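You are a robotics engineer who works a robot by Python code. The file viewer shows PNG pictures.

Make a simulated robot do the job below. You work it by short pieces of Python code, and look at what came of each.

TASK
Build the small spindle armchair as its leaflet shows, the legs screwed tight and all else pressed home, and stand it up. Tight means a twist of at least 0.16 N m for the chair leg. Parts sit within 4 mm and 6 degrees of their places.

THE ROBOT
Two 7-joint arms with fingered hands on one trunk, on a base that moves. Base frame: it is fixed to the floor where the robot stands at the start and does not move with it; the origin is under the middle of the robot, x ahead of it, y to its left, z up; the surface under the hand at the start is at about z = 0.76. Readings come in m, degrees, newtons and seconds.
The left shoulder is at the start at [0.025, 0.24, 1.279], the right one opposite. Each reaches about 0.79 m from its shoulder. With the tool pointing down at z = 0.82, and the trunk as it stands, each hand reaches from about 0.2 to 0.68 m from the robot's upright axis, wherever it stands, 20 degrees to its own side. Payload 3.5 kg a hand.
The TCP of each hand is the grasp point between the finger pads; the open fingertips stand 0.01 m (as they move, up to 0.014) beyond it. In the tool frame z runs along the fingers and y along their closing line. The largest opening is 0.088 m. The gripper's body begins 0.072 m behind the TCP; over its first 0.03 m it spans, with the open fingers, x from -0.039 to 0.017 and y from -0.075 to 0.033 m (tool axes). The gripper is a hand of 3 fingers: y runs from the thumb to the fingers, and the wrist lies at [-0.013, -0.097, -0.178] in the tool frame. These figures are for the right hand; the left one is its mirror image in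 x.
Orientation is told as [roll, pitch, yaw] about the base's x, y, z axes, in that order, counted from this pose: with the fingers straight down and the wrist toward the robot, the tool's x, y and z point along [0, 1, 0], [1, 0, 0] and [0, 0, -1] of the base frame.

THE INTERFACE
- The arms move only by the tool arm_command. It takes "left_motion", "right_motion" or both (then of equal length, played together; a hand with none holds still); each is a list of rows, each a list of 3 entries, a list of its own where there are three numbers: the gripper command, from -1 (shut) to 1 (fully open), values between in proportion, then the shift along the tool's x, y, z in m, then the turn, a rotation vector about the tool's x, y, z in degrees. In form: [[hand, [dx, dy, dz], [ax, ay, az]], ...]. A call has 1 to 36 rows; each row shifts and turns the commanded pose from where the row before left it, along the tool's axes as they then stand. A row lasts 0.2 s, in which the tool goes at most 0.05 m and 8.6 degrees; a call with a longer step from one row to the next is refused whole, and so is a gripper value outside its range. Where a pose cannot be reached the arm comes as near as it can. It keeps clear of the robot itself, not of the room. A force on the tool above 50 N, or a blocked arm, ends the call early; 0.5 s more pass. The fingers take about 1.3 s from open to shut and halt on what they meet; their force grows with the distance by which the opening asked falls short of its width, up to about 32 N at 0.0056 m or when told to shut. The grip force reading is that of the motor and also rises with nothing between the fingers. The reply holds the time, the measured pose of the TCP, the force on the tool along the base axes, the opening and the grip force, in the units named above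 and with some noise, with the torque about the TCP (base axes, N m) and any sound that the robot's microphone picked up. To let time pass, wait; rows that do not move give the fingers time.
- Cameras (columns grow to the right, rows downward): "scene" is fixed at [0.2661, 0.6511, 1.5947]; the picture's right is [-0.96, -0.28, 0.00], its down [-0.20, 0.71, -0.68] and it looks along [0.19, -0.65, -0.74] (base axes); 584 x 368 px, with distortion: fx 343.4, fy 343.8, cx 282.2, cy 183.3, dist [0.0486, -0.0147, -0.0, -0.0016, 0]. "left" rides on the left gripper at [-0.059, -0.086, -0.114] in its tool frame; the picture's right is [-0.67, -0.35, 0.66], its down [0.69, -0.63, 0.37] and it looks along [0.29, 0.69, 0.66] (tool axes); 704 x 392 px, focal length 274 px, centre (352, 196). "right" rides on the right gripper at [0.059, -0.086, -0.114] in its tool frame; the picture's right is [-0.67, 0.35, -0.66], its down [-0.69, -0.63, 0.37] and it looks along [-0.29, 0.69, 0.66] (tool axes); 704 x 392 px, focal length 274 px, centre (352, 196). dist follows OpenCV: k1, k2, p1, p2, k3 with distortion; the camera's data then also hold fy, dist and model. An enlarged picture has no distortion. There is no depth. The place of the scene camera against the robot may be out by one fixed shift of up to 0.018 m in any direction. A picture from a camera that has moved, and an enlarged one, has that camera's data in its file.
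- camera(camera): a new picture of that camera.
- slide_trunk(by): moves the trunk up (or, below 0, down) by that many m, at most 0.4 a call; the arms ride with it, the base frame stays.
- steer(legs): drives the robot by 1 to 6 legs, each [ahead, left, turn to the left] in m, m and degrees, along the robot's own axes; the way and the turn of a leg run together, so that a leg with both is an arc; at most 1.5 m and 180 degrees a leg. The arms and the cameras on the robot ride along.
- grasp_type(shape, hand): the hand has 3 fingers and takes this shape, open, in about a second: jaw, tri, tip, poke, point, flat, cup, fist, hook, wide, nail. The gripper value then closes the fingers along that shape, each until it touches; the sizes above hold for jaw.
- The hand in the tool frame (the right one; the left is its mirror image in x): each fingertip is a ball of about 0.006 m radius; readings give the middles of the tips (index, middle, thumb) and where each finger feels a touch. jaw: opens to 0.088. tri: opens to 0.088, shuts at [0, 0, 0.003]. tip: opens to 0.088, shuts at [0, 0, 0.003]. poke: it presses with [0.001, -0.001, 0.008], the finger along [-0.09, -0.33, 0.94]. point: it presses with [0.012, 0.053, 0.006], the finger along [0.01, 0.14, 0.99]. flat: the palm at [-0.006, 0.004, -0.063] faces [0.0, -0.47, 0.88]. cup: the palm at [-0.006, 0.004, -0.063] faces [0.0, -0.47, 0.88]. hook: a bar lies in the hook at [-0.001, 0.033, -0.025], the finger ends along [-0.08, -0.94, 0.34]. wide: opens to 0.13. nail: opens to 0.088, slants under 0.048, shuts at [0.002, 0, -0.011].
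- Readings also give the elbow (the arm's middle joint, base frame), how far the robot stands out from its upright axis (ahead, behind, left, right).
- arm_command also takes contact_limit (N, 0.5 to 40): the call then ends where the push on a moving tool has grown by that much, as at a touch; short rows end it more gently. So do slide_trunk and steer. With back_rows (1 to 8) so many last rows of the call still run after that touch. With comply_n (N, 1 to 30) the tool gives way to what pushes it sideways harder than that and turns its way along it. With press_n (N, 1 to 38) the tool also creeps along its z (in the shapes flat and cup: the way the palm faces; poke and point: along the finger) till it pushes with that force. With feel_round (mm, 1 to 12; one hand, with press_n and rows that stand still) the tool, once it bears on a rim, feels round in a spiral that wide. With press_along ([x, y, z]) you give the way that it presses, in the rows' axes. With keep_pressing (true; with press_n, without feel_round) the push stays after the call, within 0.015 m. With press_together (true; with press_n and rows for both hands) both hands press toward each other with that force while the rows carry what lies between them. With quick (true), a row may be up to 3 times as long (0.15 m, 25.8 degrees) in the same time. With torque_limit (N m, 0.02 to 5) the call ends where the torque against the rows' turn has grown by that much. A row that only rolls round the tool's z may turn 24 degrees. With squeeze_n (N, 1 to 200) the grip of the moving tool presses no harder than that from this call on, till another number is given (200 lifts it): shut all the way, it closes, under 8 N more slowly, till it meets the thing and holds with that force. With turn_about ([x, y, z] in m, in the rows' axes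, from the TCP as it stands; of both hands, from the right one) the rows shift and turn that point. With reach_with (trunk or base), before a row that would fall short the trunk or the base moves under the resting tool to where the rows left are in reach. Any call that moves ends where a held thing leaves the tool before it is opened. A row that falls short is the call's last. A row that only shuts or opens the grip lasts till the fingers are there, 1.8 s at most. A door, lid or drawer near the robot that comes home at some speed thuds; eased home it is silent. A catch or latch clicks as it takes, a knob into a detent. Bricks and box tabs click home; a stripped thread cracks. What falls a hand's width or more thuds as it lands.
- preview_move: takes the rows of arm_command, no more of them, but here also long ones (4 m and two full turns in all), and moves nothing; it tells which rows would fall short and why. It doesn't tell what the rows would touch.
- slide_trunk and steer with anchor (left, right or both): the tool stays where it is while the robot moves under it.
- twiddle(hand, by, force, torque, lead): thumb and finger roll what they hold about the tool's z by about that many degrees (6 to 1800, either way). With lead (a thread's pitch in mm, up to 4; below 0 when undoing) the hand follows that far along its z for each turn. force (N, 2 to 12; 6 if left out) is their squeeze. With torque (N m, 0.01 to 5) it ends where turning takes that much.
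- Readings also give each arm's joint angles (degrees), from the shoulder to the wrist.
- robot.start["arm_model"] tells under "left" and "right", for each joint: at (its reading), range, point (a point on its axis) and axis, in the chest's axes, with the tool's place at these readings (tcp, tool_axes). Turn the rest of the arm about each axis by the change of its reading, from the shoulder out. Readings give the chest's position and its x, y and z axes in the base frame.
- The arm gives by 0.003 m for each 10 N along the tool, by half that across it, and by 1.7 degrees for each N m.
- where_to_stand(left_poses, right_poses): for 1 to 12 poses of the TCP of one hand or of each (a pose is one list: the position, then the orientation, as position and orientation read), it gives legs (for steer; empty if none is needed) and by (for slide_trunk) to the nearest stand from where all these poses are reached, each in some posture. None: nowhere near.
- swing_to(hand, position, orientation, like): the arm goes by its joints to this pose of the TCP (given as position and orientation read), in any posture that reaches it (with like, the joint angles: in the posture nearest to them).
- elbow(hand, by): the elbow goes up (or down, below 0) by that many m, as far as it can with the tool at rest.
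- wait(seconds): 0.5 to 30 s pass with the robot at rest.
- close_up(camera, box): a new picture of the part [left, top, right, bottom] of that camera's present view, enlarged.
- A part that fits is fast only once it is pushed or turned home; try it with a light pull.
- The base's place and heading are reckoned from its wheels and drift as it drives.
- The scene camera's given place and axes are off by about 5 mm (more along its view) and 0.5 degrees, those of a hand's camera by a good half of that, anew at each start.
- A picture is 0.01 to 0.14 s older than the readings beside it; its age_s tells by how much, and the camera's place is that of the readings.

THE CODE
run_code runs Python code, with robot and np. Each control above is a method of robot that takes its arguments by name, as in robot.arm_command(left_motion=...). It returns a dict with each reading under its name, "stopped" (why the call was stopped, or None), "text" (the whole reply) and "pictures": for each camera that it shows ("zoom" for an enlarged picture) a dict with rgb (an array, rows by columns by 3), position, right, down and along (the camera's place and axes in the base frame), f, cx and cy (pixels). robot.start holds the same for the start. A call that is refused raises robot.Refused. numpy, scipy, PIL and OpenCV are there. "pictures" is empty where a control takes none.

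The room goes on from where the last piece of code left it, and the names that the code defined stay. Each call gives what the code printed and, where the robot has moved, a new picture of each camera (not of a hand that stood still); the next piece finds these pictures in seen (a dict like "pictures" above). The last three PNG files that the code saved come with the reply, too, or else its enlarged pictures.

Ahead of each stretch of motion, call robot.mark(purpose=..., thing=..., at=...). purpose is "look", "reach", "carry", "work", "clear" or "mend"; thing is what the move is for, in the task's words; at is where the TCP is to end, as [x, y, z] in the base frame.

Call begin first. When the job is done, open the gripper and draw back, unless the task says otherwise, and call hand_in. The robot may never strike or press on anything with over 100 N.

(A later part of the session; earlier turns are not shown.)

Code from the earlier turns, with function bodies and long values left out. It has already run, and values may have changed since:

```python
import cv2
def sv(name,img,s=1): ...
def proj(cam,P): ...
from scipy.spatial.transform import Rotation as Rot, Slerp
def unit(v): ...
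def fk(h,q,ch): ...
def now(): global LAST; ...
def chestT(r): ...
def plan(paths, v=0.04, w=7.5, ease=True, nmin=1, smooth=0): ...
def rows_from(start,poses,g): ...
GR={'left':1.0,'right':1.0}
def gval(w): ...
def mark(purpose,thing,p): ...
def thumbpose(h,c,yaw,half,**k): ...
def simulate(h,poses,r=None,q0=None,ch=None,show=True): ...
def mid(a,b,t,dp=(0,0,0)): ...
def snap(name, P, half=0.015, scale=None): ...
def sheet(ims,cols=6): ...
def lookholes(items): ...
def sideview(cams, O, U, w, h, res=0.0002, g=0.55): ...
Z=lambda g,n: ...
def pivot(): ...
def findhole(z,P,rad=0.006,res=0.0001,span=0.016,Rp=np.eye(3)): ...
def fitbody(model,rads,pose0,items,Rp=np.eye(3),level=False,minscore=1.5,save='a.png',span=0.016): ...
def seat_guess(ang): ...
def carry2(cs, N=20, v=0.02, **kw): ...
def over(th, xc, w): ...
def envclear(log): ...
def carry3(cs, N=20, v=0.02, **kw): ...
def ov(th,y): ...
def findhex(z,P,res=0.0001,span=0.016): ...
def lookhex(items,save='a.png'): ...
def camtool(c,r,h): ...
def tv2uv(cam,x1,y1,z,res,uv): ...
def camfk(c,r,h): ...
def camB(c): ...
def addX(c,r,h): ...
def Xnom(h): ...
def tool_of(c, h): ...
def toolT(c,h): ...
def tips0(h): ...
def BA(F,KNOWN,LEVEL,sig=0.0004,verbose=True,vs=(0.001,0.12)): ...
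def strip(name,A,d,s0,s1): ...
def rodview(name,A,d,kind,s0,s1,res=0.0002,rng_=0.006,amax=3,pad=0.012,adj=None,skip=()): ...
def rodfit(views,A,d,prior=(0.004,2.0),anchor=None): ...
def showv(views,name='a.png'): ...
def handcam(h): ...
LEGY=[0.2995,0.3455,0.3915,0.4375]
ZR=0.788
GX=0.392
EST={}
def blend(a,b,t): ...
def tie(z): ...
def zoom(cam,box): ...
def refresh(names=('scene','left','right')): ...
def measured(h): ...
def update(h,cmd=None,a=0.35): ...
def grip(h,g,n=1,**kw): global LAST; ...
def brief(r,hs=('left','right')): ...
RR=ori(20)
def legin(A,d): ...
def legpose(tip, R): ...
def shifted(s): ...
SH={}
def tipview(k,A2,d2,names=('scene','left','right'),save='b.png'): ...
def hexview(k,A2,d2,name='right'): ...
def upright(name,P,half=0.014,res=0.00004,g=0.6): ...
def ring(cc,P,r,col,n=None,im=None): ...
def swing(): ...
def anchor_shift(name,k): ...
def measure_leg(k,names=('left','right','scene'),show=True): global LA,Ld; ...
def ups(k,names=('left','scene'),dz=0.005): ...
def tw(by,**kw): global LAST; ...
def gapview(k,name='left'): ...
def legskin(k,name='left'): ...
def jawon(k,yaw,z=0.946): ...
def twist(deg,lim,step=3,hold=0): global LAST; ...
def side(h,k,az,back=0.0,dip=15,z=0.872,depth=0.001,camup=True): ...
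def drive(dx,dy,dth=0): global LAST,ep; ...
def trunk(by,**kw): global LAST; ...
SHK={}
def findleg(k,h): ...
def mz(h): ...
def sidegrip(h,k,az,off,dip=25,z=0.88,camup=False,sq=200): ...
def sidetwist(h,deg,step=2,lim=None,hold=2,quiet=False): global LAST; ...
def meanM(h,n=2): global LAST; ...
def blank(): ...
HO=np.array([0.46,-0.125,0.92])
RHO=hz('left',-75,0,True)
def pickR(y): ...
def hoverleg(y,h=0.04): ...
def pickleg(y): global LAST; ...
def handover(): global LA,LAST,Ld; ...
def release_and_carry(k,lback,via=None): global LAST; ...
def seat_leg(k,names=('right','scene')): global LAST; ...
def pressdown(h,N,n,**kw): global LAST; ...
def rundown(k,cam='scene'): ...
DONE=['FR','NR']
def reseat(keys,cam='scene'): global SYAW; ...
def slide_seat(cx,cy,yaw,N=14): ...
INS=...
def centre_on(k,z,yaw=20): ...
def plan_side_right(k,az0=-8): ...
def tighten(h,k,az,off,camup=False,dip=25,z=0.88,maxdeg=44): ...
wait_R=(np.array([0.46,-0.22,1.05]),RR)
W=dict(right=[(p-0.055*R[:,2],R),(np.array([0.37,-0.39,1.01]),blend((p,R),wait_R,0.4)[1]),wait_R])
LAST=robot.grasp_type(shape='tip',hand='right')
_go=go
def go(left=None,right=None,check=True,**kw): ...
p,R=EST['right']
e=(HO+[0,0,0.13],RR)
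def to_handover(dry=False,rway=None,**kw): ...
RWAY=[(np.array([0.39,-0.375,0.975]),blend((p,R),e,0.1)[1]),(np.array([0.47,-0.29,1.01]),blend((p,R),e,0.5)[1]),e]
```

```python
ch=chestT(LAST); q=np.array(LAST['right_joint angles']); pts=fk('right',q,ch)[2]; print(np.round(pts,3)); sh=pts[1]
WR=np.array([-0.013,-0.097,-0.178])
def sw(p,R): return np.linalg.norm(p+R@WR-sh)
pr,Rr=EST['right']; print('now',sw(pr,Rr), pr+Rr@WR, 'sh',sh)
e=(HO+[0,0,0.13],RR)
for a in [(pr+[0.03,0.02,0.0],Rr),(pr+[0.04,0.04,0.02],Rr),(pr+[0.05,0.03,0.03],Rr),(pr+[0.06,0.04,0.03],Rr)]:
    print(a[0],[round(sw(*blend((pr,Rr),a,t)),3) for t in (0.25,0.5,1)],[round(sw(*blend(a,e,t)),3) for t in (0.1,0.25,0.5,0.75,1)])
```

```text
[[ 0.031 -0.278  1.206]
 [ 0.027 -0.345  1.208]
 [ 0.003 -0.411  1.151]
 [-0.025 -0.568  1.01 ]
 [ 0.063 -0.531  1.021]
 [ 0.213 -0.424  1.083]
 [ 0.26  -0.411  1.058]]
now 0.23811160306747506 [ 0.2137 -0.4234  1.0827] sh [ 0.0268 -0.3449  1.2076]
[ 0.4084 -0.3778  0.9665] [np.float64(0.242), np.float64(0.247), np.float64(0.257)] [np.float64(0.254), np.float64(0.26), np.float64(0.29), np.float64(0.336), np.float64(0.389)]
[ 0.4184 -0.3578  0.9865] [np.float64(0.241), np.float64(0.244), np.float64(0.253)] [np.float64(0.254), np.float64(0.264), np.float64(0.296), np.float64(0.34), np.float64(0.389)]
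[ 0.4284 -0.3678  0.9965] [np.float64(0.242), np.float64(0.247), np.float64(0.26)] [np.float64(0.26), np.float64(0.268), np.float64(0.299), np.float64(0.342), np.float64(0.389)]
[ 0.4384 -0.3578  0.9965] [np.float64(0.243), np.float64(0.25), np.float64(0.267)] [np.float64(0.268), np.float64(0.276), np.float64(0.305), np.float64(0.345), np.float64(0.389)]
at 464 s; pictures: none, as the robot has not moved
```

```python
a=(pr+[0.055,0.035,0.03],Rr); RWAY=[a,blend(a,e,0.35),e]
to_handover(dry=True)
handover(); RWAY=None
```

```text
left err 0.0001 margin 3 body 0.053 low elbow [0.1019 0.2078 0.9203] q end [ 13.  18. -38.  98. 141.   6. -35.]
    room clearance of forearm (0.062, array([0.3203, 0.0217, 0.9074]), 'table')
right err 0.0075 margin 3 body 0.019 low elbow [ 0.1576 -0.4091  0.9365] q end [  43.  -20.   -5.  113.   47. -149.   57.]
    room clearance of forearm (0.077, array([ 0.0074, -0.5382,  0.9751]), 'sofa')
21 rows; ['every row is in reach', 'left fingertips at the last pose, as now bent (base frame): [[0.445, -0.205, 0.925], [0.447, -0.205, 0.909], [0.413, -0.207, 0.917]]', 'right fingertips at the last pose, as now bent (base frame): [[0.462, -0.198, 1.045], [0.429, -0.211, 1.09], [0.399, -0.209, 1.047]]']
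t 469.2 stopped: None | trunk [-0.285, 0.17]
  left T [ 0.4598 -0.1246  0.9169] rpy [-89.8   0.2  14.9] F [ 0.3  0.7 -0.4] M [-0.    0.01 -0.02] w 0.0181 grip 25.1 q [15, 21, -42, 98, 120, 10, -12]
     touch [[-0.0056, 0.0101, 0.0031], [0.0078, 0.0119, 0.0032], [-0.0003, -0.0153, 0.0025]]
  right T [ 0.4596 -0.1264  1.0495] rpy [ 0.2  0.3 20.3] F [ 0.1  0.2 -0.5] M [-0.04  0.   -0.02] w 0.0509 grip 0.0 q [50, 9, -24, 114, 78, -146, 88]
   off target left [-0.6 -0.3 -2.1] mm [ 0.1  0.3 -0.1] elbow [0.1109 0.2185 0.925 ]
   off target right [ 0.5 -1.5  0. ] mm [0.1 0.3 0.3] elbow [ 0.2747 -0.3453  1.0169]
foot [ 0.4577 -0.1262  1.0057] tilt [ 0.6 -1.3] [np.float64(7.8), np.float64(4.5), np.float64(5.2)]
t 473.7 stopped: None | trunk [-0.285, 0.17]
  right T [ 0.4569 -0.1264  0.9969] rpy [-1.2 -2.2 20. ] F [-1.   1.1 -0.4] mean [-0.44 -0.06  0.1 ] M [-0.01  0.04  0.01] w 0.0154 grip 19.7 q [44, 15, -32, 116, 63, -128, 80]
     tips [[0.004, 0.009, 0.0001], [-0.0075, -0.0038, -0.0453], [0.0007, 0.0028, -0.0015]]
Traceback (most recent call last):
  File "code95", line 3, in <module>
    handover(); RWAY=None
    ~~~~~~~~^^
  File "code74", line 13, in handover
    grip('right',-1,n=2,squeeze_n=20); assert LAST['right_touch'][0] and LAST['right_touch'][2]
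                                              ~~~~^^^^^^^^^^^^^^^
KeyError: 'right_touch'
at 474 s; pictures: scene, right, left, c.png
```

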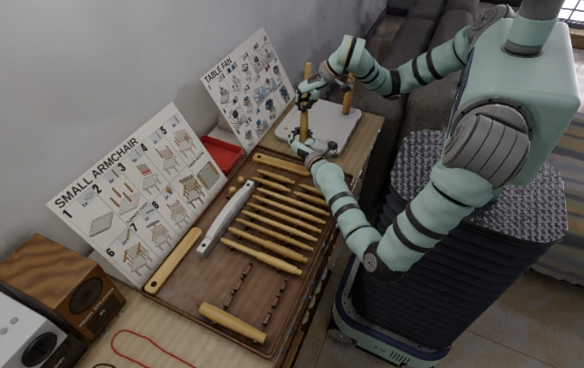

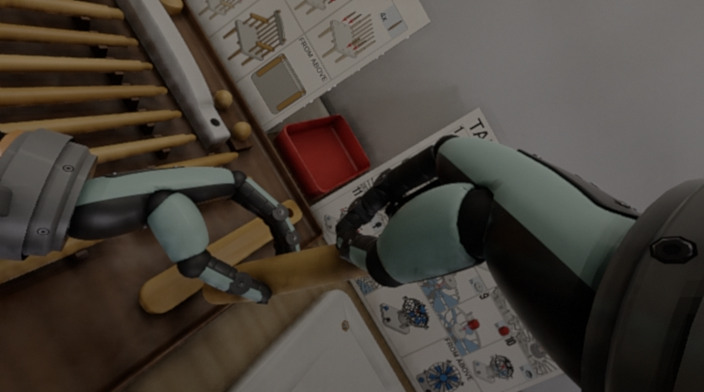

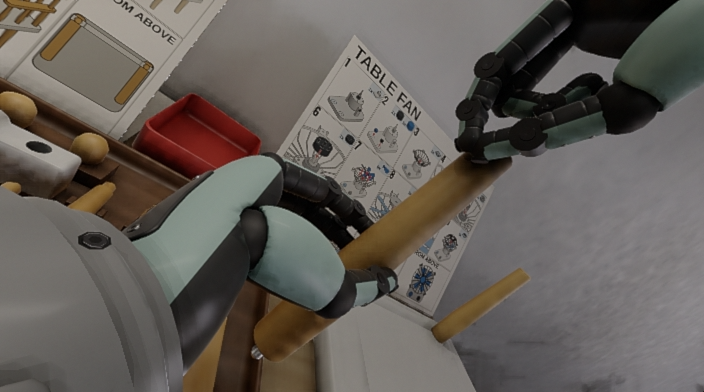

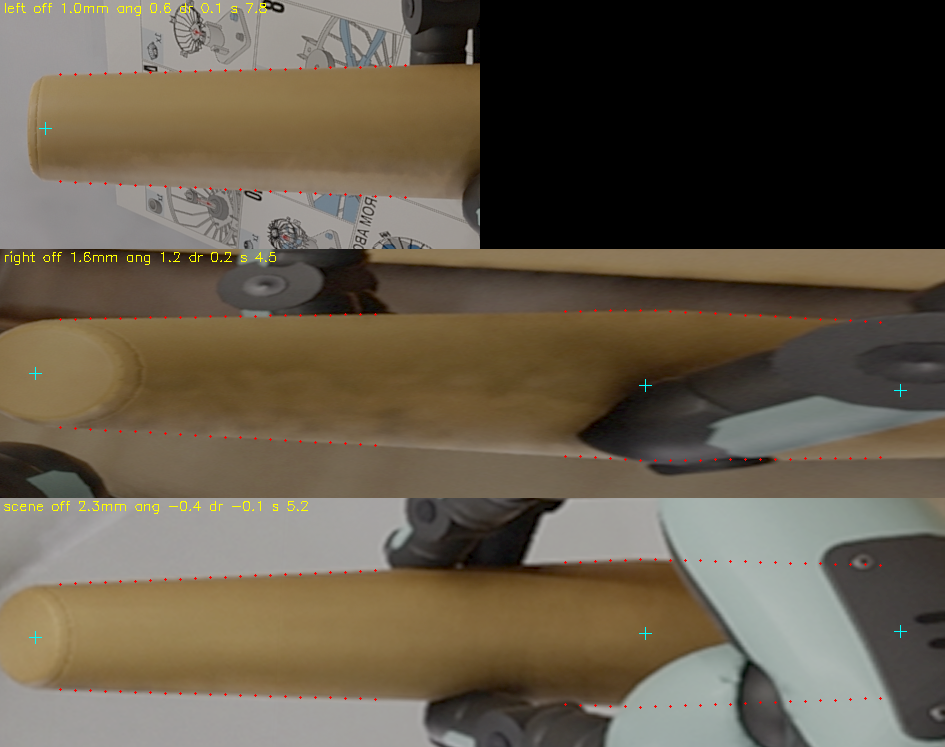

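```python
print(LAST['text'])
refresh(); p,R=EST['left']; d=R[:,0]; A=p+R@np.array([-0.0865,0,0.002])
vs=[rodview('left',A,d,'leg',0.003,0.075,amax=10,rng_=0.015),rodview('right',A,d,'leg',0.02,0.17,skip=[(0.07,0.105)],amax=10,rng_=0.015),rodview('scene',A,d,'leg',0.025,0.17,skip=[(0.07,0.105)],amax=10,rng_=0.015)]; showv(vs,'c.png')
A2,d2=rodfit(vs,A,d); print(A2,np.degrees(d2[:2]))
ims=[upright(n,np.array([0.457,-0.126,1.0]),half=0.04,res=0.00016)['rgb'] for n in ('left','right','scene')]
sv('b.png',np.hstack(ims))
```

```text
clock: 473.7
left_position: [0.4307, -0.203, 0.9171]
left_orientation: [-89.8, 0.4, 5.2]
left_wrist_force: [0.4, -1.0, -1.0]
left_mean force: [0.19, -0.08, -0.8]
left_torque: [0.1, 0.09, 0.0]
left_gripper_width: 0.0182
left_finger_force: 25.2
left_shape: jaw
left_fingertips: [[-0.0069, 0.0143, 0.0029], [0.0093, 0.0146, 0.002], [-0.0013, -0.0177, 0.0022]]
left_touch: [[-0.0069, 0.0117, 0.0021], [0.009, 0.0109, 0.0023], [-0.0018, -0.0154, 0.0028]]
left_joint angles: [15.7, 21.4, -42.6, 98.3, 120.3, 10.4, -12.5]
left_elbow: [0.1514, 0.1989, 0.929]
right_position: [0.4273, -0.2038, 0.9969]
right_orientation: [-1.2, -2.2, 10.3]
right_wrist_force: [-0.8, 1.3, -0.4]
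right_mean force: [-0.44, 0.02, 0.1]
right_torque: [0.0, 0.04, 0.01]
right_gripper_width: 0.0154
right_finger_force: 19.7
right_shape: tip
right_fingertips: [[0.004, 0.009, 0.0001], [-0.0075, -0.0038, -0.0453], [0.0007, 0.0028, -0.0015]]
right_joint angles: [44.5, 14.7, -32.1, 116.0, 63.3, -128.0, 79.6]
right_elbow: [0.1918, -0.4142, 0.9962]
right joints allow a turn about the tool's z of: [40.0, -160.0]
trunk travel left (down, up): [-0.285, 0.17]
robot x, y, heading: [-0.0197, -0.1046, -9.5]
stands out: [0.504, 0.248, 0.4, 0.339]
chest position: [-0.0254, -0.1037, 1.2079]
chest axes: [[0.9831, -0.1645, -0.0804], [0.165, 0.9863, -0.0002], [0.0793, -0.013, 0.9968]]
stops so far: 1
[ 0.4621 -0.1387  1.005 ] [-2.7183  7.6276]
at 474 s; pictures: c.png, b.png
```

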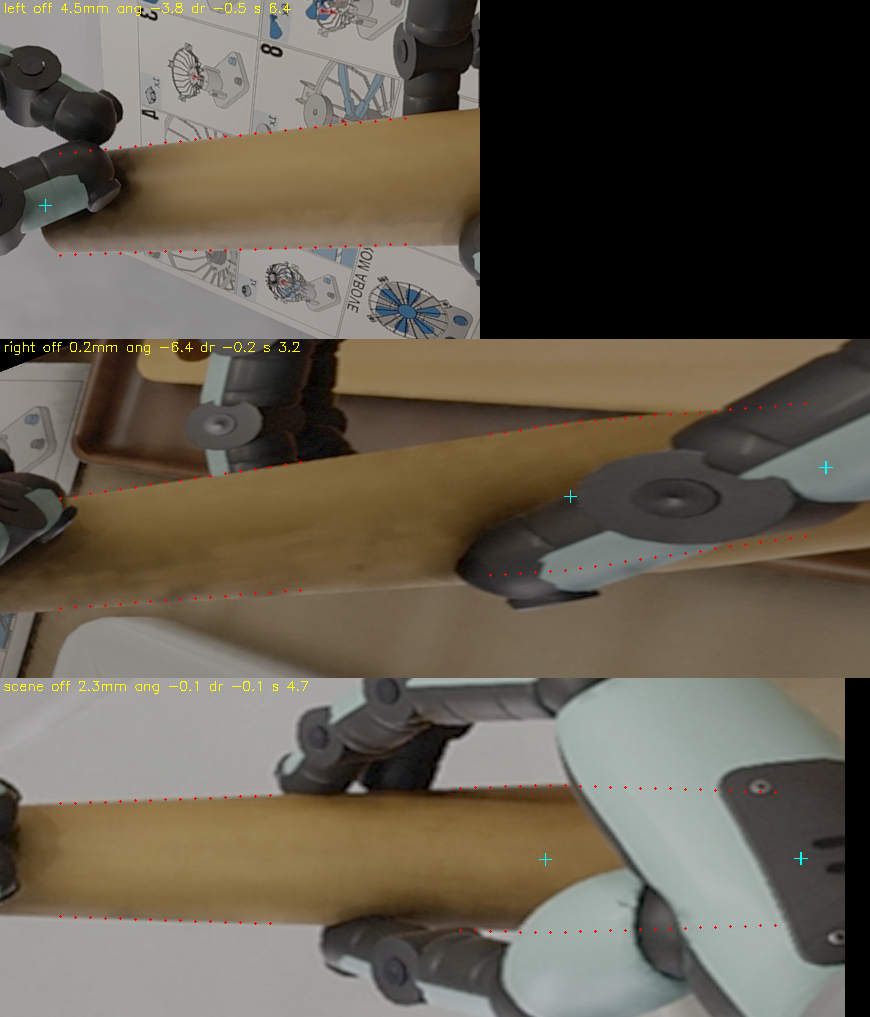

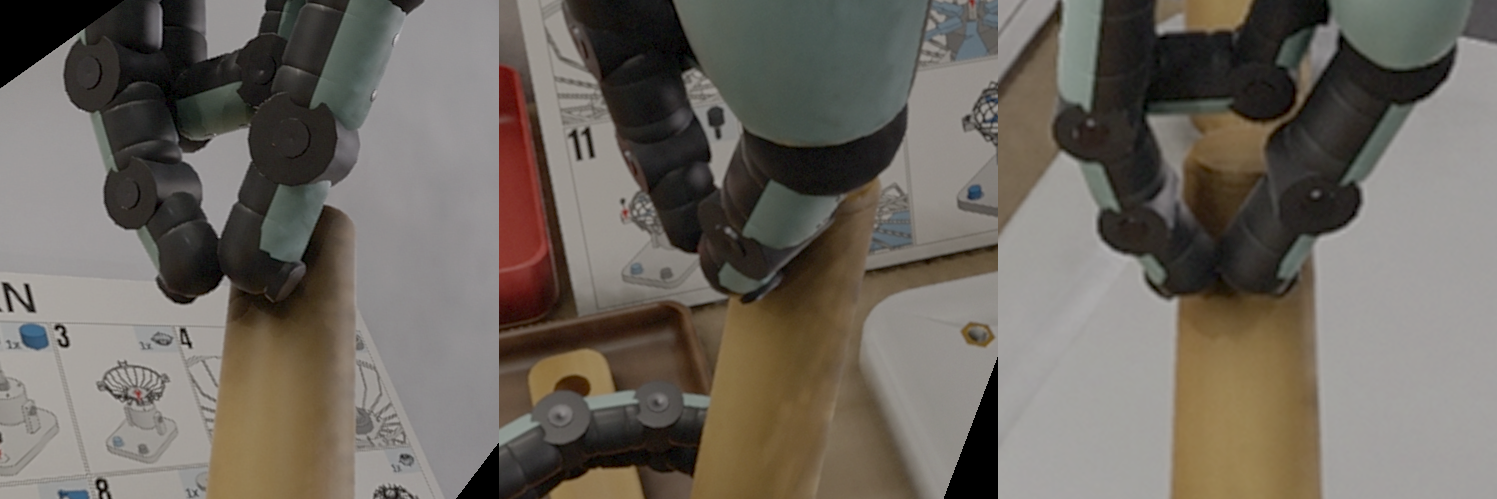

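```python
mark('mend','chair leg',A2); grip('right',gval(0.04),n=1); update('right')
refresh(); vs=[rodview('left',A2,d2,'leg',0.02,0.075),rodview('right',A2,d2,'leg',0.015,0.17,skip=[(0.07,0.135)]),rodview('scene',A2,d2,'leg',0.01,0.17,skip=[(0.06,0.105)])]; showv(vs,'c.png')
A3,d3=rodfit(vs,A2,d2); print(A3,np.degrees(d3[:2]),[v['score'] for v in vs])
p,R=EST['right']; print('in right tool',R.T@(A3-p),R.T@d3)
for v in vs: print(v['name'],'normal in tool',np.round(R.T@v['N'],2),'res at foot mm',round(1000*((A3-v['C'])@v['N']),1))
```

```text
t 475.3 stopped: None | trunk [-0.285, 0.17]
  right T [ 0.4571 -0.1266  0.9969] rpy [-1.2 -2.2 20. ] F [ 0.1 -0.4 -0.6] mean [-0.23  0.61  0.09] M [-0.01 -0.    0.02] w 0.0409 grip 0.0 q [44, 15, -32, 116, 63, -128, 80]
     tips [[-0.0006, 0.027, 0.0045], [-0.007, -0.0025, -0.0408], [-0.0009, -0.0279, 0.0023]]
[ 0.4587 -0.1301  1.0059] [-0.3636  2.1319] [np.float64(7.4401421546936035), np.float64(4.02976131439209), np.float64(4.805274963378906)]
in right tool [-0.0038 -0.0001 -0.0075] [ 0.057  -0.0323  0.9979]
left normal in tool [0.47 0.88 0.  ] res at foot mm -0.2
right normal in tool [ 0.79  0.61 -0.02] res at foot mm -0.3
scene normal in tool [0.01 1.   0.03] res at foot mm 0.4
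at 475 s; pictures: scene, right, c.png
```

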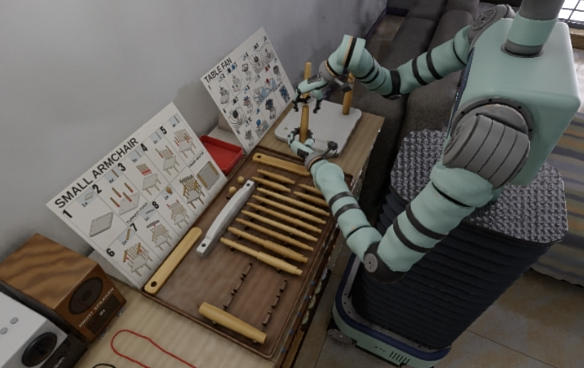

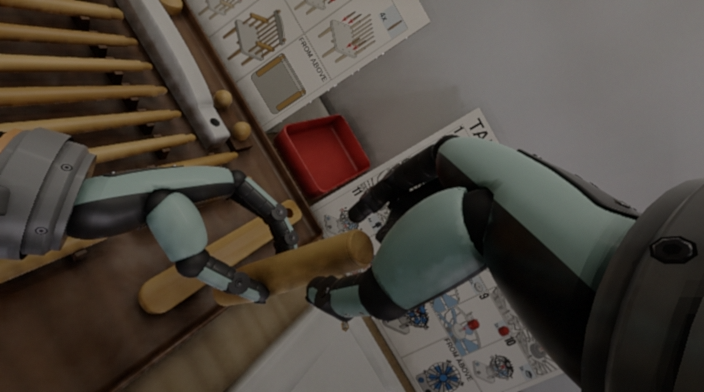

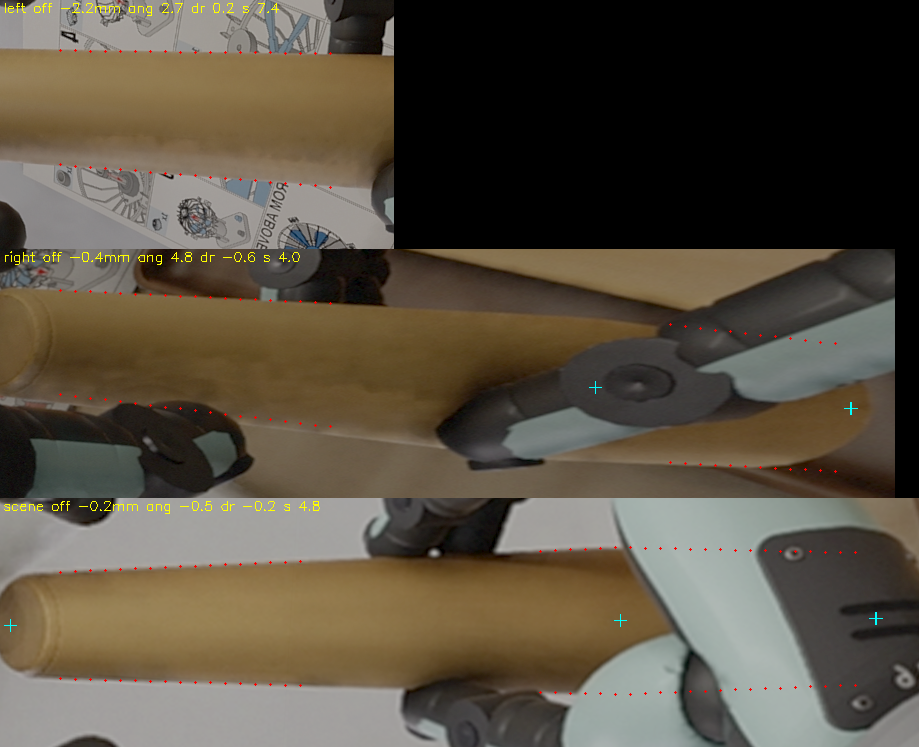

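```python
print(SH,SHK)
p,R=EST['right']; tips=np.array(LAST['right_fingertips']); ims=[]
SH={}
for n in ('left','right','scene'):
    cc=upright(n,p+[0,0,0.003],half=0.045,res=0.00015); im=cc['rgb']
    for t in ([0,0.027,0.004],[0,-0.0275,0.003]):
        P=p+R@np.array(t); u=proj(cc,P); u=np.ravel(u); rr=0.006*cc['f']/np.linalg.norm(P-cc['position']); cv2.circle(im,(int(u[0]),int(u[1])),int(rr),(255,0,0),1)
    ring(cc,A3,0.0085,(0,255,0)); ims.append(im)
sv('b.png',np.hstack(ims))
```

```text
{'left': array([-0.0015, -0.0014,  0.0013]), 'right': array([0.0001, 0.0013, 0.0008]), 'scene': array([0., 0., 0.])} {}
at 475 s; pictures: b.png
```

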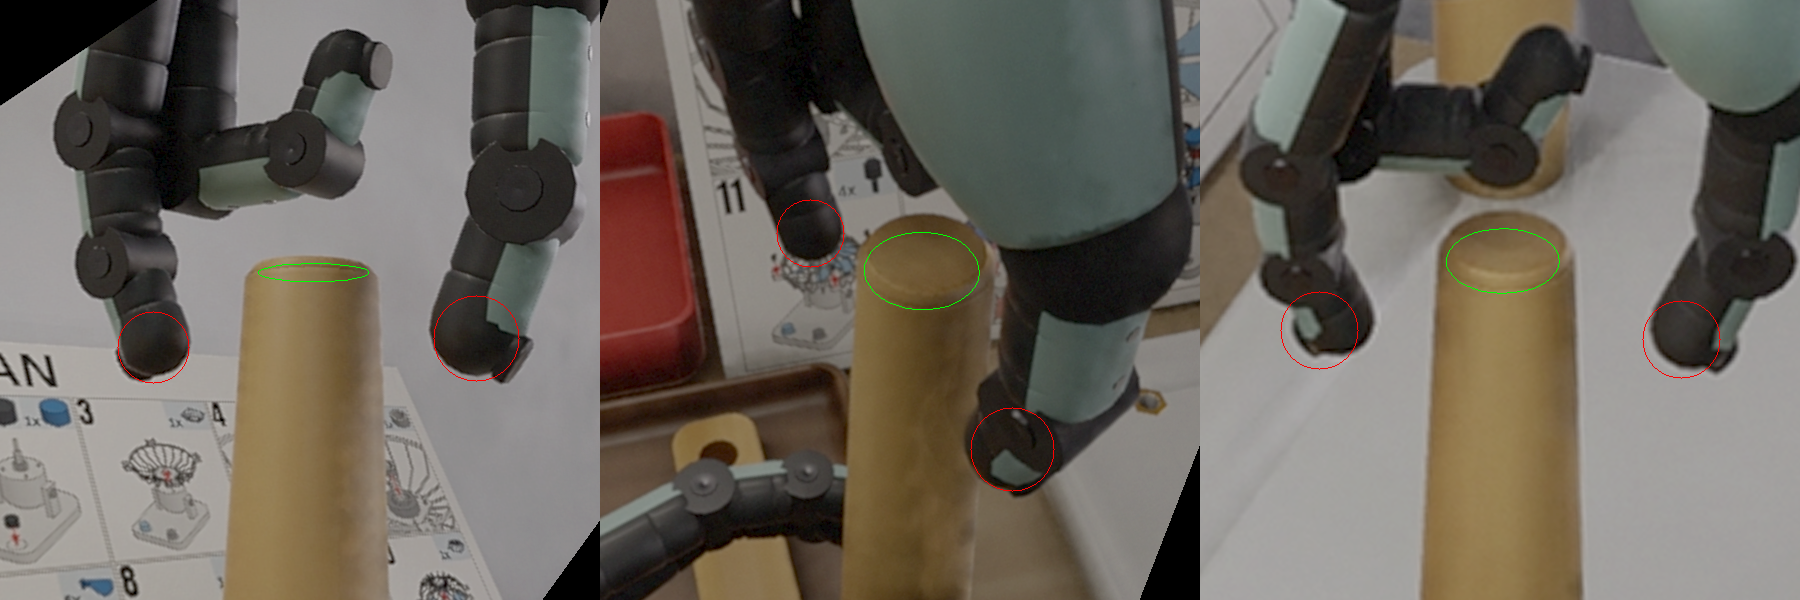

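```python
p,R=EST['right']; Atrue=p+R@np.array([-0.0049,0.0005,-0.0085])
LA,Ld=np.array([0.0,0.001,-0.0085]),unit([0,-0.04,1.])
Rg=Rot.from_rotvec(np.cross(R@Ld,d3)).as_matrix()@R; tg=Atrue-Rg@LA
mark('mend','chair leg',tg)
go(right=[(tg,Rg)],gr=gval(0.034),v=0.006,w=3,quiet=True)
grip('right',-1,n=2,squeeze_n=10); print(LAST.get('right_touch'))
T=[];C=[]
for i in range(6):
    r=robot.camera(camera='right'); 
    if 'right_fingertips' in r: T.append(r['right_fingertips']); C.append(r.get('right_touch'))
print(T,C)
```

```text
t 478.0 stopped: None | trunk [-0.285, 0.17]
  right T [ 0.4586 -0.1307  0.9982] rpy [ 1.9 -2.8 19.8] F [0.2 0.1 1.4] mean [0.26 0.23 0.31] M [ 0.01 -0.02  0.  ] w 0.0148 grip 9.9 q [43, 16, -30, 117, 64, -125, 78]
     touch [[-0.0013, 0.0115, 0.0031], None, [-0.0007, -0.0094, 0.003]]
     tips [[0.0006, 0.0139, 0.0035], [-0.0069, -0.0032, -0.0455], [-0.0002, -0.0128, 0.002]]
[[-0.0013, 0.0115, 0.0031], None, [-0.0007, -0.0094, 0.003]]
[] []
at 478 s; pictures: scene, right
```

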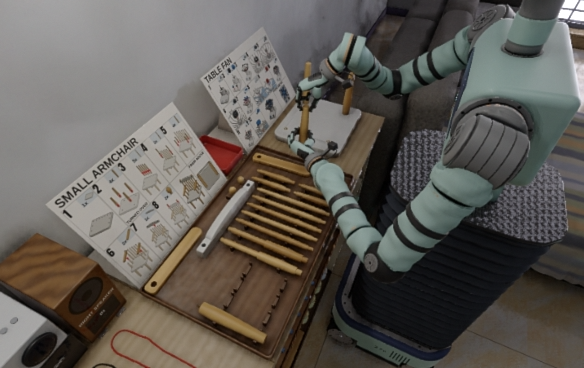

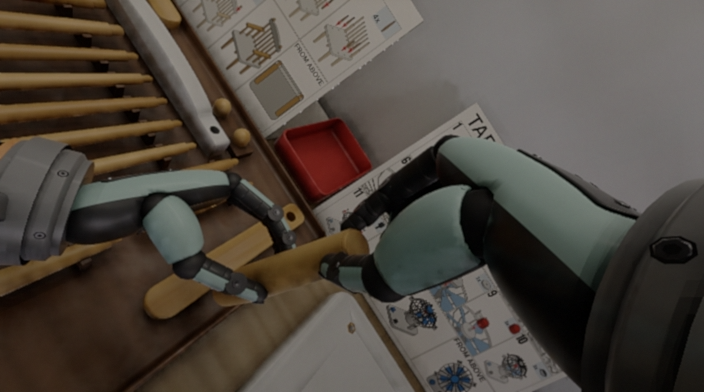

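```python
def inpinch():
    refresh(('right',)); p,R=measured('right'); A=p+R@LA; d=R@Ld
    v=rodview('right',A,d,'leg',0.025,0.07); t=np.array(LAST['right_fingertips']); y=(t[0,1]+t[2,1])/2
    N=R.T@v['N']; C=R.T@(v['C']-p); x=C[0]-((y-C[1])*N[1]+(0.003-C[2])*N[2])/N[0]
    print('leg at pinch x mm',round(x*1000,1),'y',round(y*1000,1),'score',round(v['score'],1)); return x,v
for i in range(3): x,v=inpinch()
showv([v],'c.png')
```

```text
leg at pinch x mm -3.5 y 0.5 score 5.1
leg at pinch x mm -3.4 y 0.5 score 5.1
leg at pinch x mm -3.3 y 0.5 score 5.1
at 478 s; pictures: c.png
```

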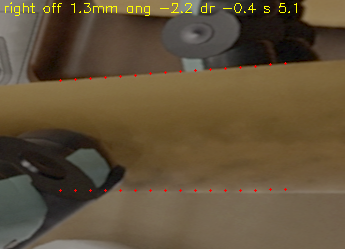

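```python
def inpinch():
    refresh(('right',)); p,R=EST['right']; A=p+R@LA; d=R@Ld
    v=rodview('right',A,d,'leg',0.04,0.17,skip=[(0.075,0.135)],amax=5); t=np.array(LAST['right_fingertips']); y=(t[0,1]+t[2,1])/2
    N=R.T@v['N']; C=R.T@(v['C']-p); x=C[0]-((y-C[1])*N[1]+(0.003-C[2])*N[2])/N[0]
    print('leg at pinch x mm',round(x*1000,1),'y',round(y*1000,1),'score',round(v['score'],1)); return x,v
x,v=inpinch(); showv([v],'c.png')
refresh(); p,R=EST['right']; ims=[]
for n in ('left','right','scene'):
    cc=upright(n,p+[0,0,0.003],half=0.03,res=0.0001); im=cc['rgb']
    for t in ([0,0.0139,0.003],[0,-0.0128,0.0025]):
        P=p+R@np.array(t); u=np.ravel(proj(cc,P)); rr=0.006*cc['f']/np.linalg.norm(P-cc['position']); cv2.circle(im,(int(u[0]),int(u[1])),int(rr),(255,0,0),1)
    ring(cc,p+R@LA,0.0095,(0,255,0)); ims.append(im)
sv('b.png',np.hstack(ims))
```

```text
leg at pinch x mm -2.8 y 0.5 score 4.2
at 478 s; pictures: c.png, b.png
```

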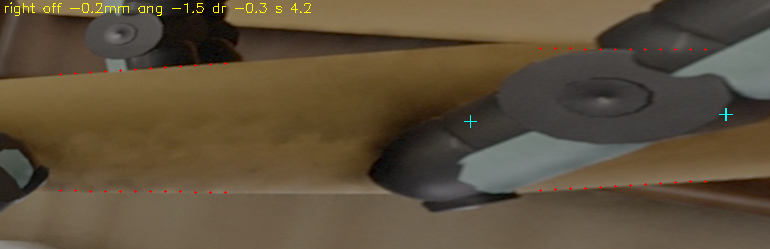

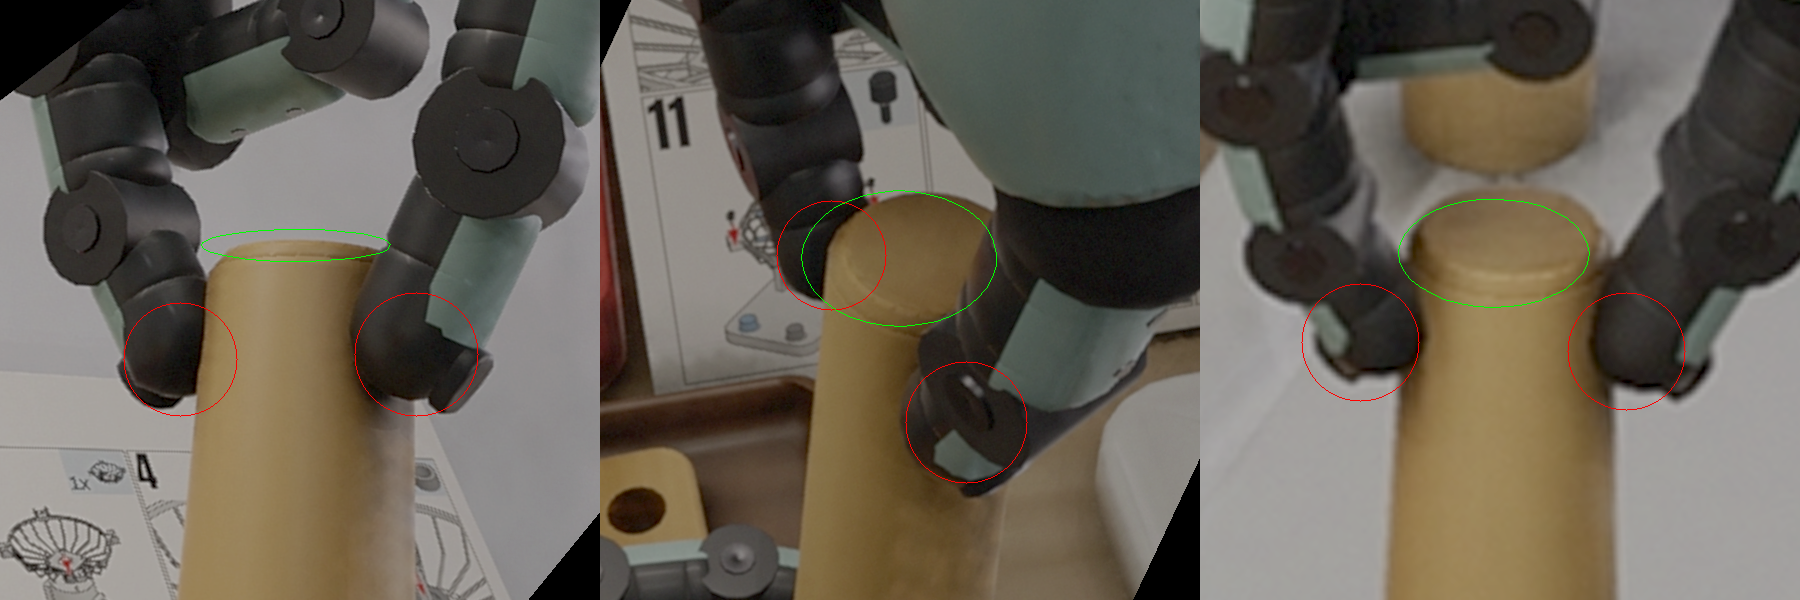

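```python
vs=[rodview('left',A3,d3,'leg',0.025,0.075),rodview('right',A3,d3,'leg',0.04,0.17,skip=[(0.07,0.135)]),rodview('scene',A3,d3,'leg',0.02,0.17,skip=[(0.06,0.105)])]; showv(vs,'c.png')
A4,d4=rodfit(vs,A3,d3); print(A4-A3,np.degrees(d4[:2]),np.degrees(d3[:2])); print('in tool',R.T@(A4-p),R.T@d4, 'moved in tool',R.T@(A4-A3))
print(LAST['text'])
```

```text
[ 0.0001 -0.003  -0.0001] [-0.04    3.4802] [-0.3636  2.1319]
in tool [-0.0019 -0.0002 -0.0073] [ 0.0229 -0.026   0.9994] moved in tool [-0.0028 -0.0009 -0.    ]
clock: 478.0
left_position: [0.4306, -0.2026, 0.9167]
left_orientation: [-89.8, 0.1, 5.2]
left_wrist_force: [0.4, 0.3, -2.9]
left_mean force: [-0.32, -0.23, -0.76]
left_torque: [0.01, 0.01, 0.0]
left_gripper_width: 0.0186
left_finger_force: 24.9
left_shape: jaw
left_fingertips: [[-0.0056, 0.0146, 0.0035], [0.0096, 0.0148, 0.0028], [0.0005, -0.0177, 0.0023]]
left_touch: [[-0.0059, 0.0104, 0.0034], [0.0098, 0.0115, 0.002], [0.0002, -0.0145, 0.0022]]
left_joint angles: [15.4, 21.2, -42.3, 98.2, 120.0, 10.0, -12.4]
left_elbow: [0.1507, 0.1975, 0.9255]
right_position: [0.4282, -0.2083, 0.9982]
right_orientation: [1.9, -2.8, 10.1]
right_wrist_force: [0.2, 0.1, 1.4]
right_mean force: [0.29, 0.18, 0.31]
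right_torque: [0.01, -0.02, 0.0]
right_gripper_width: 0.0148
right_finger_force: 9.9
right_shape: tip
right_fingertips: [[0.0006, 0.0139, 0.0035], [-0.0069, -0.0032, -0.0455], [-0.0002, -0.0128, 0.002]]
right_touch: [[-0.0013, 0.0115, 0.0031], -, [-0.0007, -0.0094, 0.003]]
right_joint angles: [43.3, 15.7, -30.3, 116.8, 63.7, -125.0, 78.4]
right_elbow: [0.185, -0.4229, 0.996]
right joints allow a turn about the tool's z of: [40.0, -160.0]
trunk travel left (down, up): [-0.285, 0.17]
robot x, y, heading: [-0.0197, -0.1046, -9.5]
stands out: [0.504, 0.248, 0.399, 0.345]
chest position: [-0.0254, -0.1037, 1.2079]
chest axes: [[0.9831, -0.1645, -0.0804], [0.165, 0.9863, -0.0002], [0.0793, -0.0131, 0.9968]]
stops so far: 1
at 478 s; pictures: c.png
```

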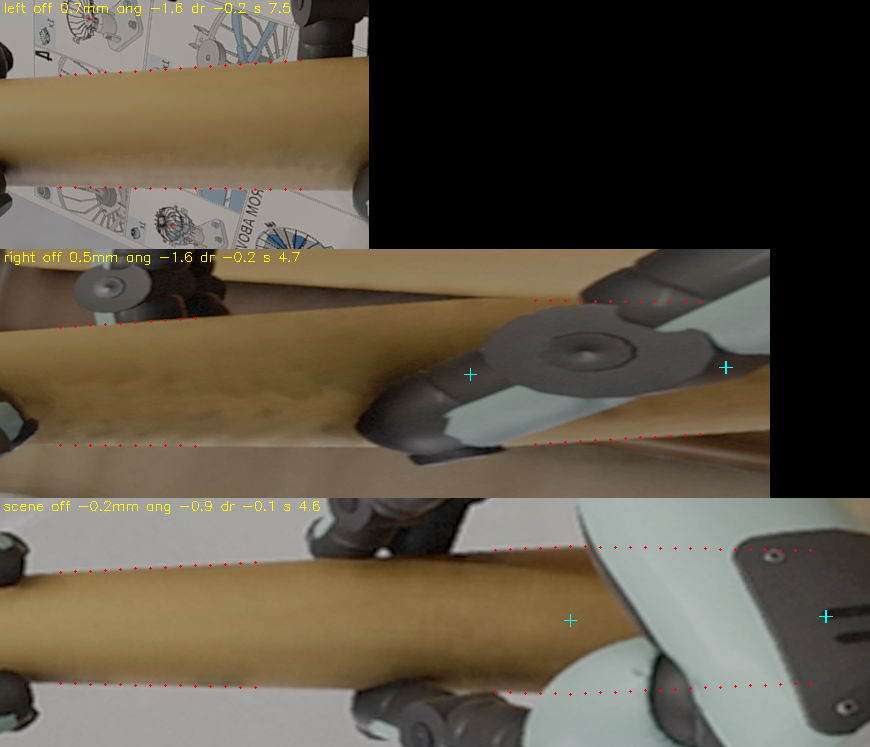

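```python
p,R=EST['right']; mark('mend','chair leg',p-0.002*R[:,0])
grip('right',gval(0.028),n=1)
go(right=[(p-0.002*R[:,0],R)],v=0.004,hold=1,quiet=True)
x,v=inpinch()
if abs(x-0.001)<0.0012:
    grip('right',-1,n=2,squeeze_n=10); x,v=inpinch()
```

```text
t 479.5 stopped: None | trunk [-0.285, 0.17]
  right T [ 0.4582 -0.132   0.9973] rpy [ 1.9 -2.8 19.8] F [-0.8 -0.  -0.6] mean [0.19 0.14 0.56] M [-0.01  0.03  0.03] w 0.0267 grip 0.0 q [43, 16, -30, 117, 64, -125, 78]
     tips [[0.0005, 0.0198, 0.0043], [-0.0066, -0.0029, -0.0408], [0.0004, -0.0206, 0.0034]]
leg at pinch x mm 1.5 y -0.4 score 4.4
t 481.5 stopped: None | trunk [-0.285, 0.17]
  right T [ 0.4596 -0.1324  0.9968] rpy [ 1.9 -2.8 19.8] F [ 1.   0.6 -0.2] mean [0.48 0.12 0.08] M [-0.02 -0.01 -0.01] w 0.0171 grip 4.6 q [43, 16, -30, 117, 64, -125, 78]
     touch [[-0.0006, 0.0107, 0.0029], None, [-0.0013, -0.0111, 0.0028]]
     tips [[-0.0003, 0.0129, 0.0031], [-0.0068, -0.0029, -0.0459], [0.0002, -0.0163, 0.002]]
leg at pinch x mm -0.0 y -1.7 score 4.4
at 482 s; pictures: scene, 1034_zoom.png, 1037_zoom.png
```

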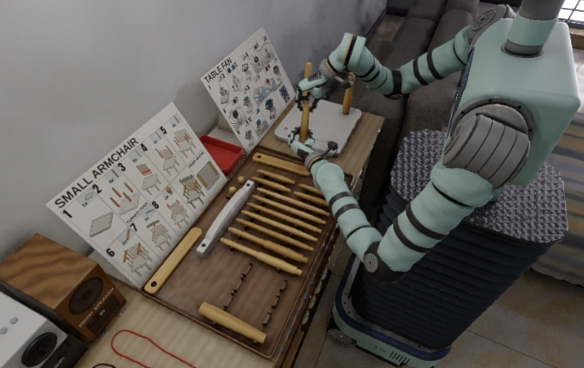

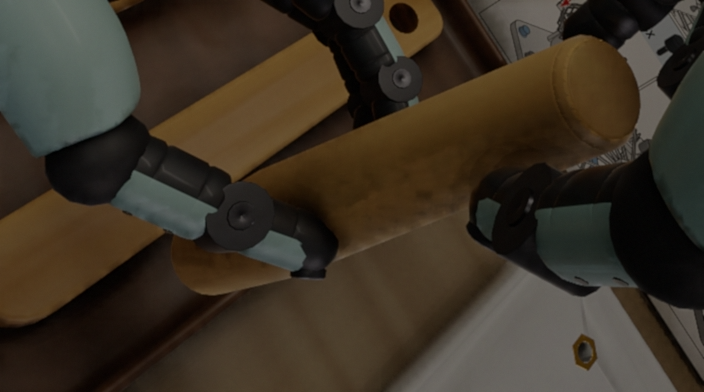

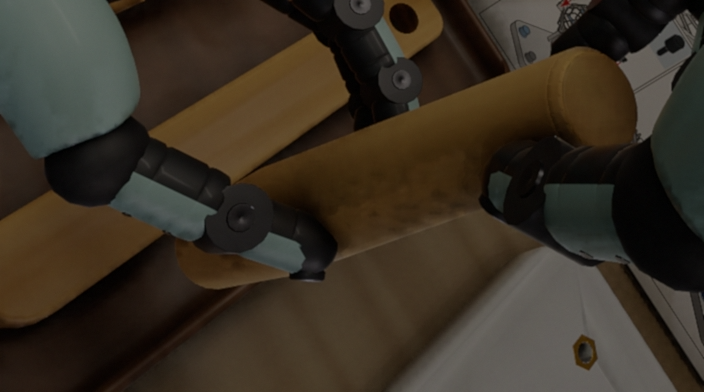

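```python
mark('reach','chair leg',EST['right'][0]); grip('right',-1,n=2,squeeze_n=15); x,v=inpinch()
```

```text
t 482.4 stopped: None | trunk [-0.285, 0.17]
  right T [ 0.4598 -0.1323  0.9969] rpy [ 1.9 -2.8 19.8] F [1.4 1.6 0.4] mean [ 0.8   0.29 -0.1 ] M [-0.   -0.03 -0.01] w 0.0149 grip 6.5 q [43, 16, -30, 117, 64, -125, 78]
     touch [[-0.0005, 0.0107, 0.0037], None, [-0.0009, -0.0105, 0.0036]]
     tips [[0.0004, 0.0147, 0.0044], [-0.0072, -0.0018, -0.0487], [-0.0004, -0.0148, 0.0023]]
leg at pinch x mm -1.0 y -0.1 score 4.3
at 482 s; pictures: scene, 1041_zoom.png
```

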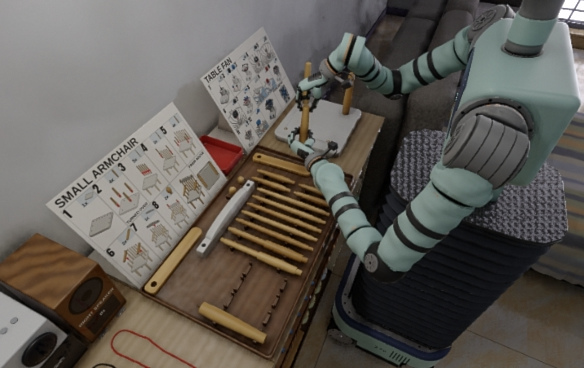

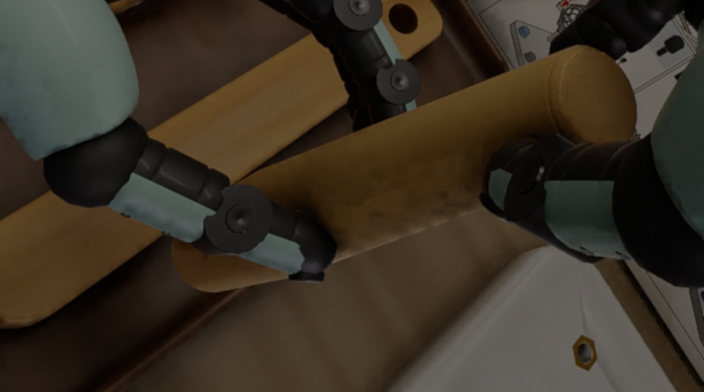

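```python
refresh(); p,R=EST['right']; A=p+R@np.array([-0.001,0,-0.0085]); d=R@Ld
vs=[rodview('left',A,d,'leg',0.025,0.075),rodview('right',A,d,'leg',0.04,0.17,skip=[(0.07,0.135)]),rodview('scene',A,d,'leg',0.02,0.17,skip=[(0.06,0.105)])]
A4,d4=rodfit(vs,A,d); LA,Ld=np.array([-0.0008,0,-0.0085]),R.T@d4; print(R.T@(A4-p),Ld)
p,R=EST['left']; lback=(p-0.065*R[:,2]+[0,0,0.01],R)
release_and_carry('FL',lback)
measure_leg('FL',names=('right','scene')); print(LAST['right_fingertips'],LAST['right_finger_force'])
```

```text
[ 0.0008 -0.0007 -0.0085] [ 0.0097 -0.0303  0.9995]
t 486.3 stopped: None | trunk [-0.285, 0.17]
  left T [ 0.443  -0.0627  0.9281] rpy [-89.8   0.1  14.9] F [ 0.4 -0.3 -0.3] M [-0.01  0.02  0.04] w 0.0601 grip 0.0 q [10, 31, -38, 107, 122, 7, -8]
  right T [ 0.5836 -0.2659  0.9731] rpy [-0.4 -1.9 20.1] F [-0.3 -0.4  0. ] M [-0.01 -0.    0.01] w 0.0155 grip 6.5 q [46, 28, -18, 93, 64, -98, 43]
     touch [[-0.0006, 0.0091, 0.0028], None, [0.0032, -0.0102, 0.0033]]
   off target left [-0.4 -0.5 -0.7] mm [ 0.  0. -0.] elbow [0.0843 0.2709 0.9421]
   off target right [-0.7  0.4  1.5] mm [ 0.3 -0.1  0.1] elbow [ 0.2653 -0.4487  1.0281]
 right:- [0. 0. 0.] scene:FL [ 0.  0. -0.]
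   leg tilt [0.9 0.1] tip - hole mm [-1.   1.1  7.5] in hand [ 0.0009 -0.0031 -0.0086] [ 0.0041 -0.0177  0.9998] res [-0.0, -0.0]
[[0.0005, 0.0136, 0.0034], [-0.0072, -0.0018, -0.0487], [0.0042, -0.0151, 0.0018]] 6.5
at 486 s; pictures: scene, right, left, a.png
```

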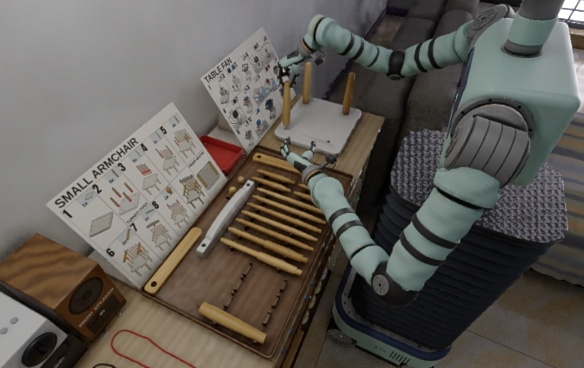

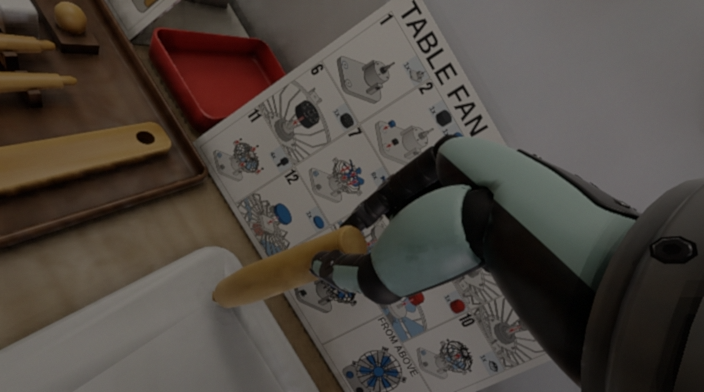

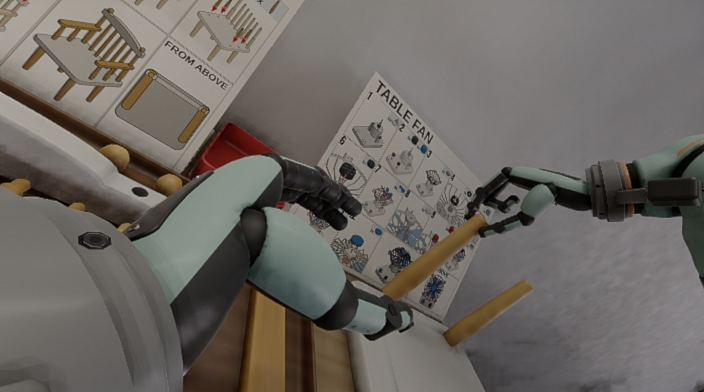

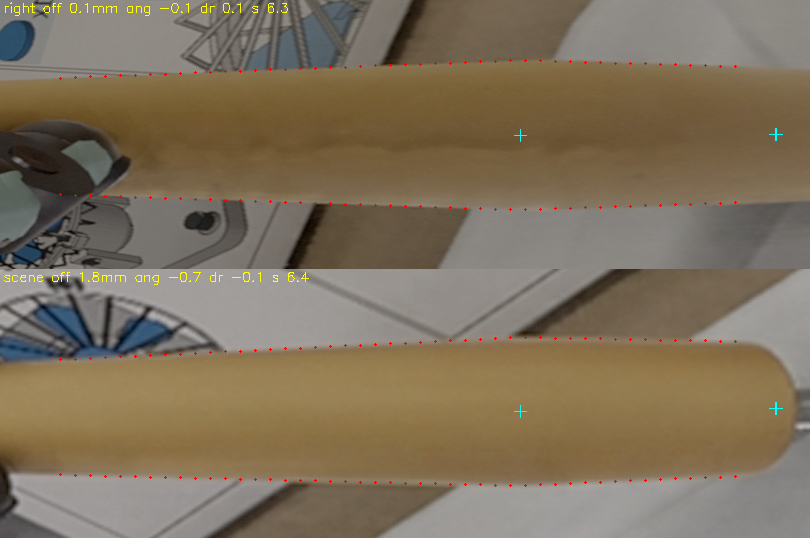

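```python
print(INS, DONE)
A2,d2=measure_leg('FL',names=('left','right','scene')); x,v=inpinch()
p,R=EST['right']; ims=[upright(n,p+[0,0,0.003],half=0.03,res=0.00012)['rgb'] for n in ('left','right','scene')]
sv('b.png',np.hstack(ims)); sv('c.png',np.hstack([gapview('FL',n) for n in ('left','scene')]))
```

```text
{'FL': array([ 0.5844, -0.2667,  0.7889]), 'FR': array([ 0.5826, -0.4561,  0.7889]), 'NL': array([ 0.4144, -0.2651,  0.7889]), 'NR': array([ 0.4126, -0.4544,  0.7889])} ['FR', 'NR']
 left:- [0. 0. 0.] right:- [0. 0. 0.] scene:FL [ 0.  0. -0.]
   leg tilt [0.9 0.1] tip - hole mm [-0.3  1.3  7.5] in hand [ 0.0011 -0.0024 -0.0086] [ 0.0028 -0.0176  0.9998] res [-0.9, 0.3, 0.6]
leg at pinch x mm -0.7 y -0.8 score 6.7
at 486 s; pictures: a.png, b.png, c.png
```

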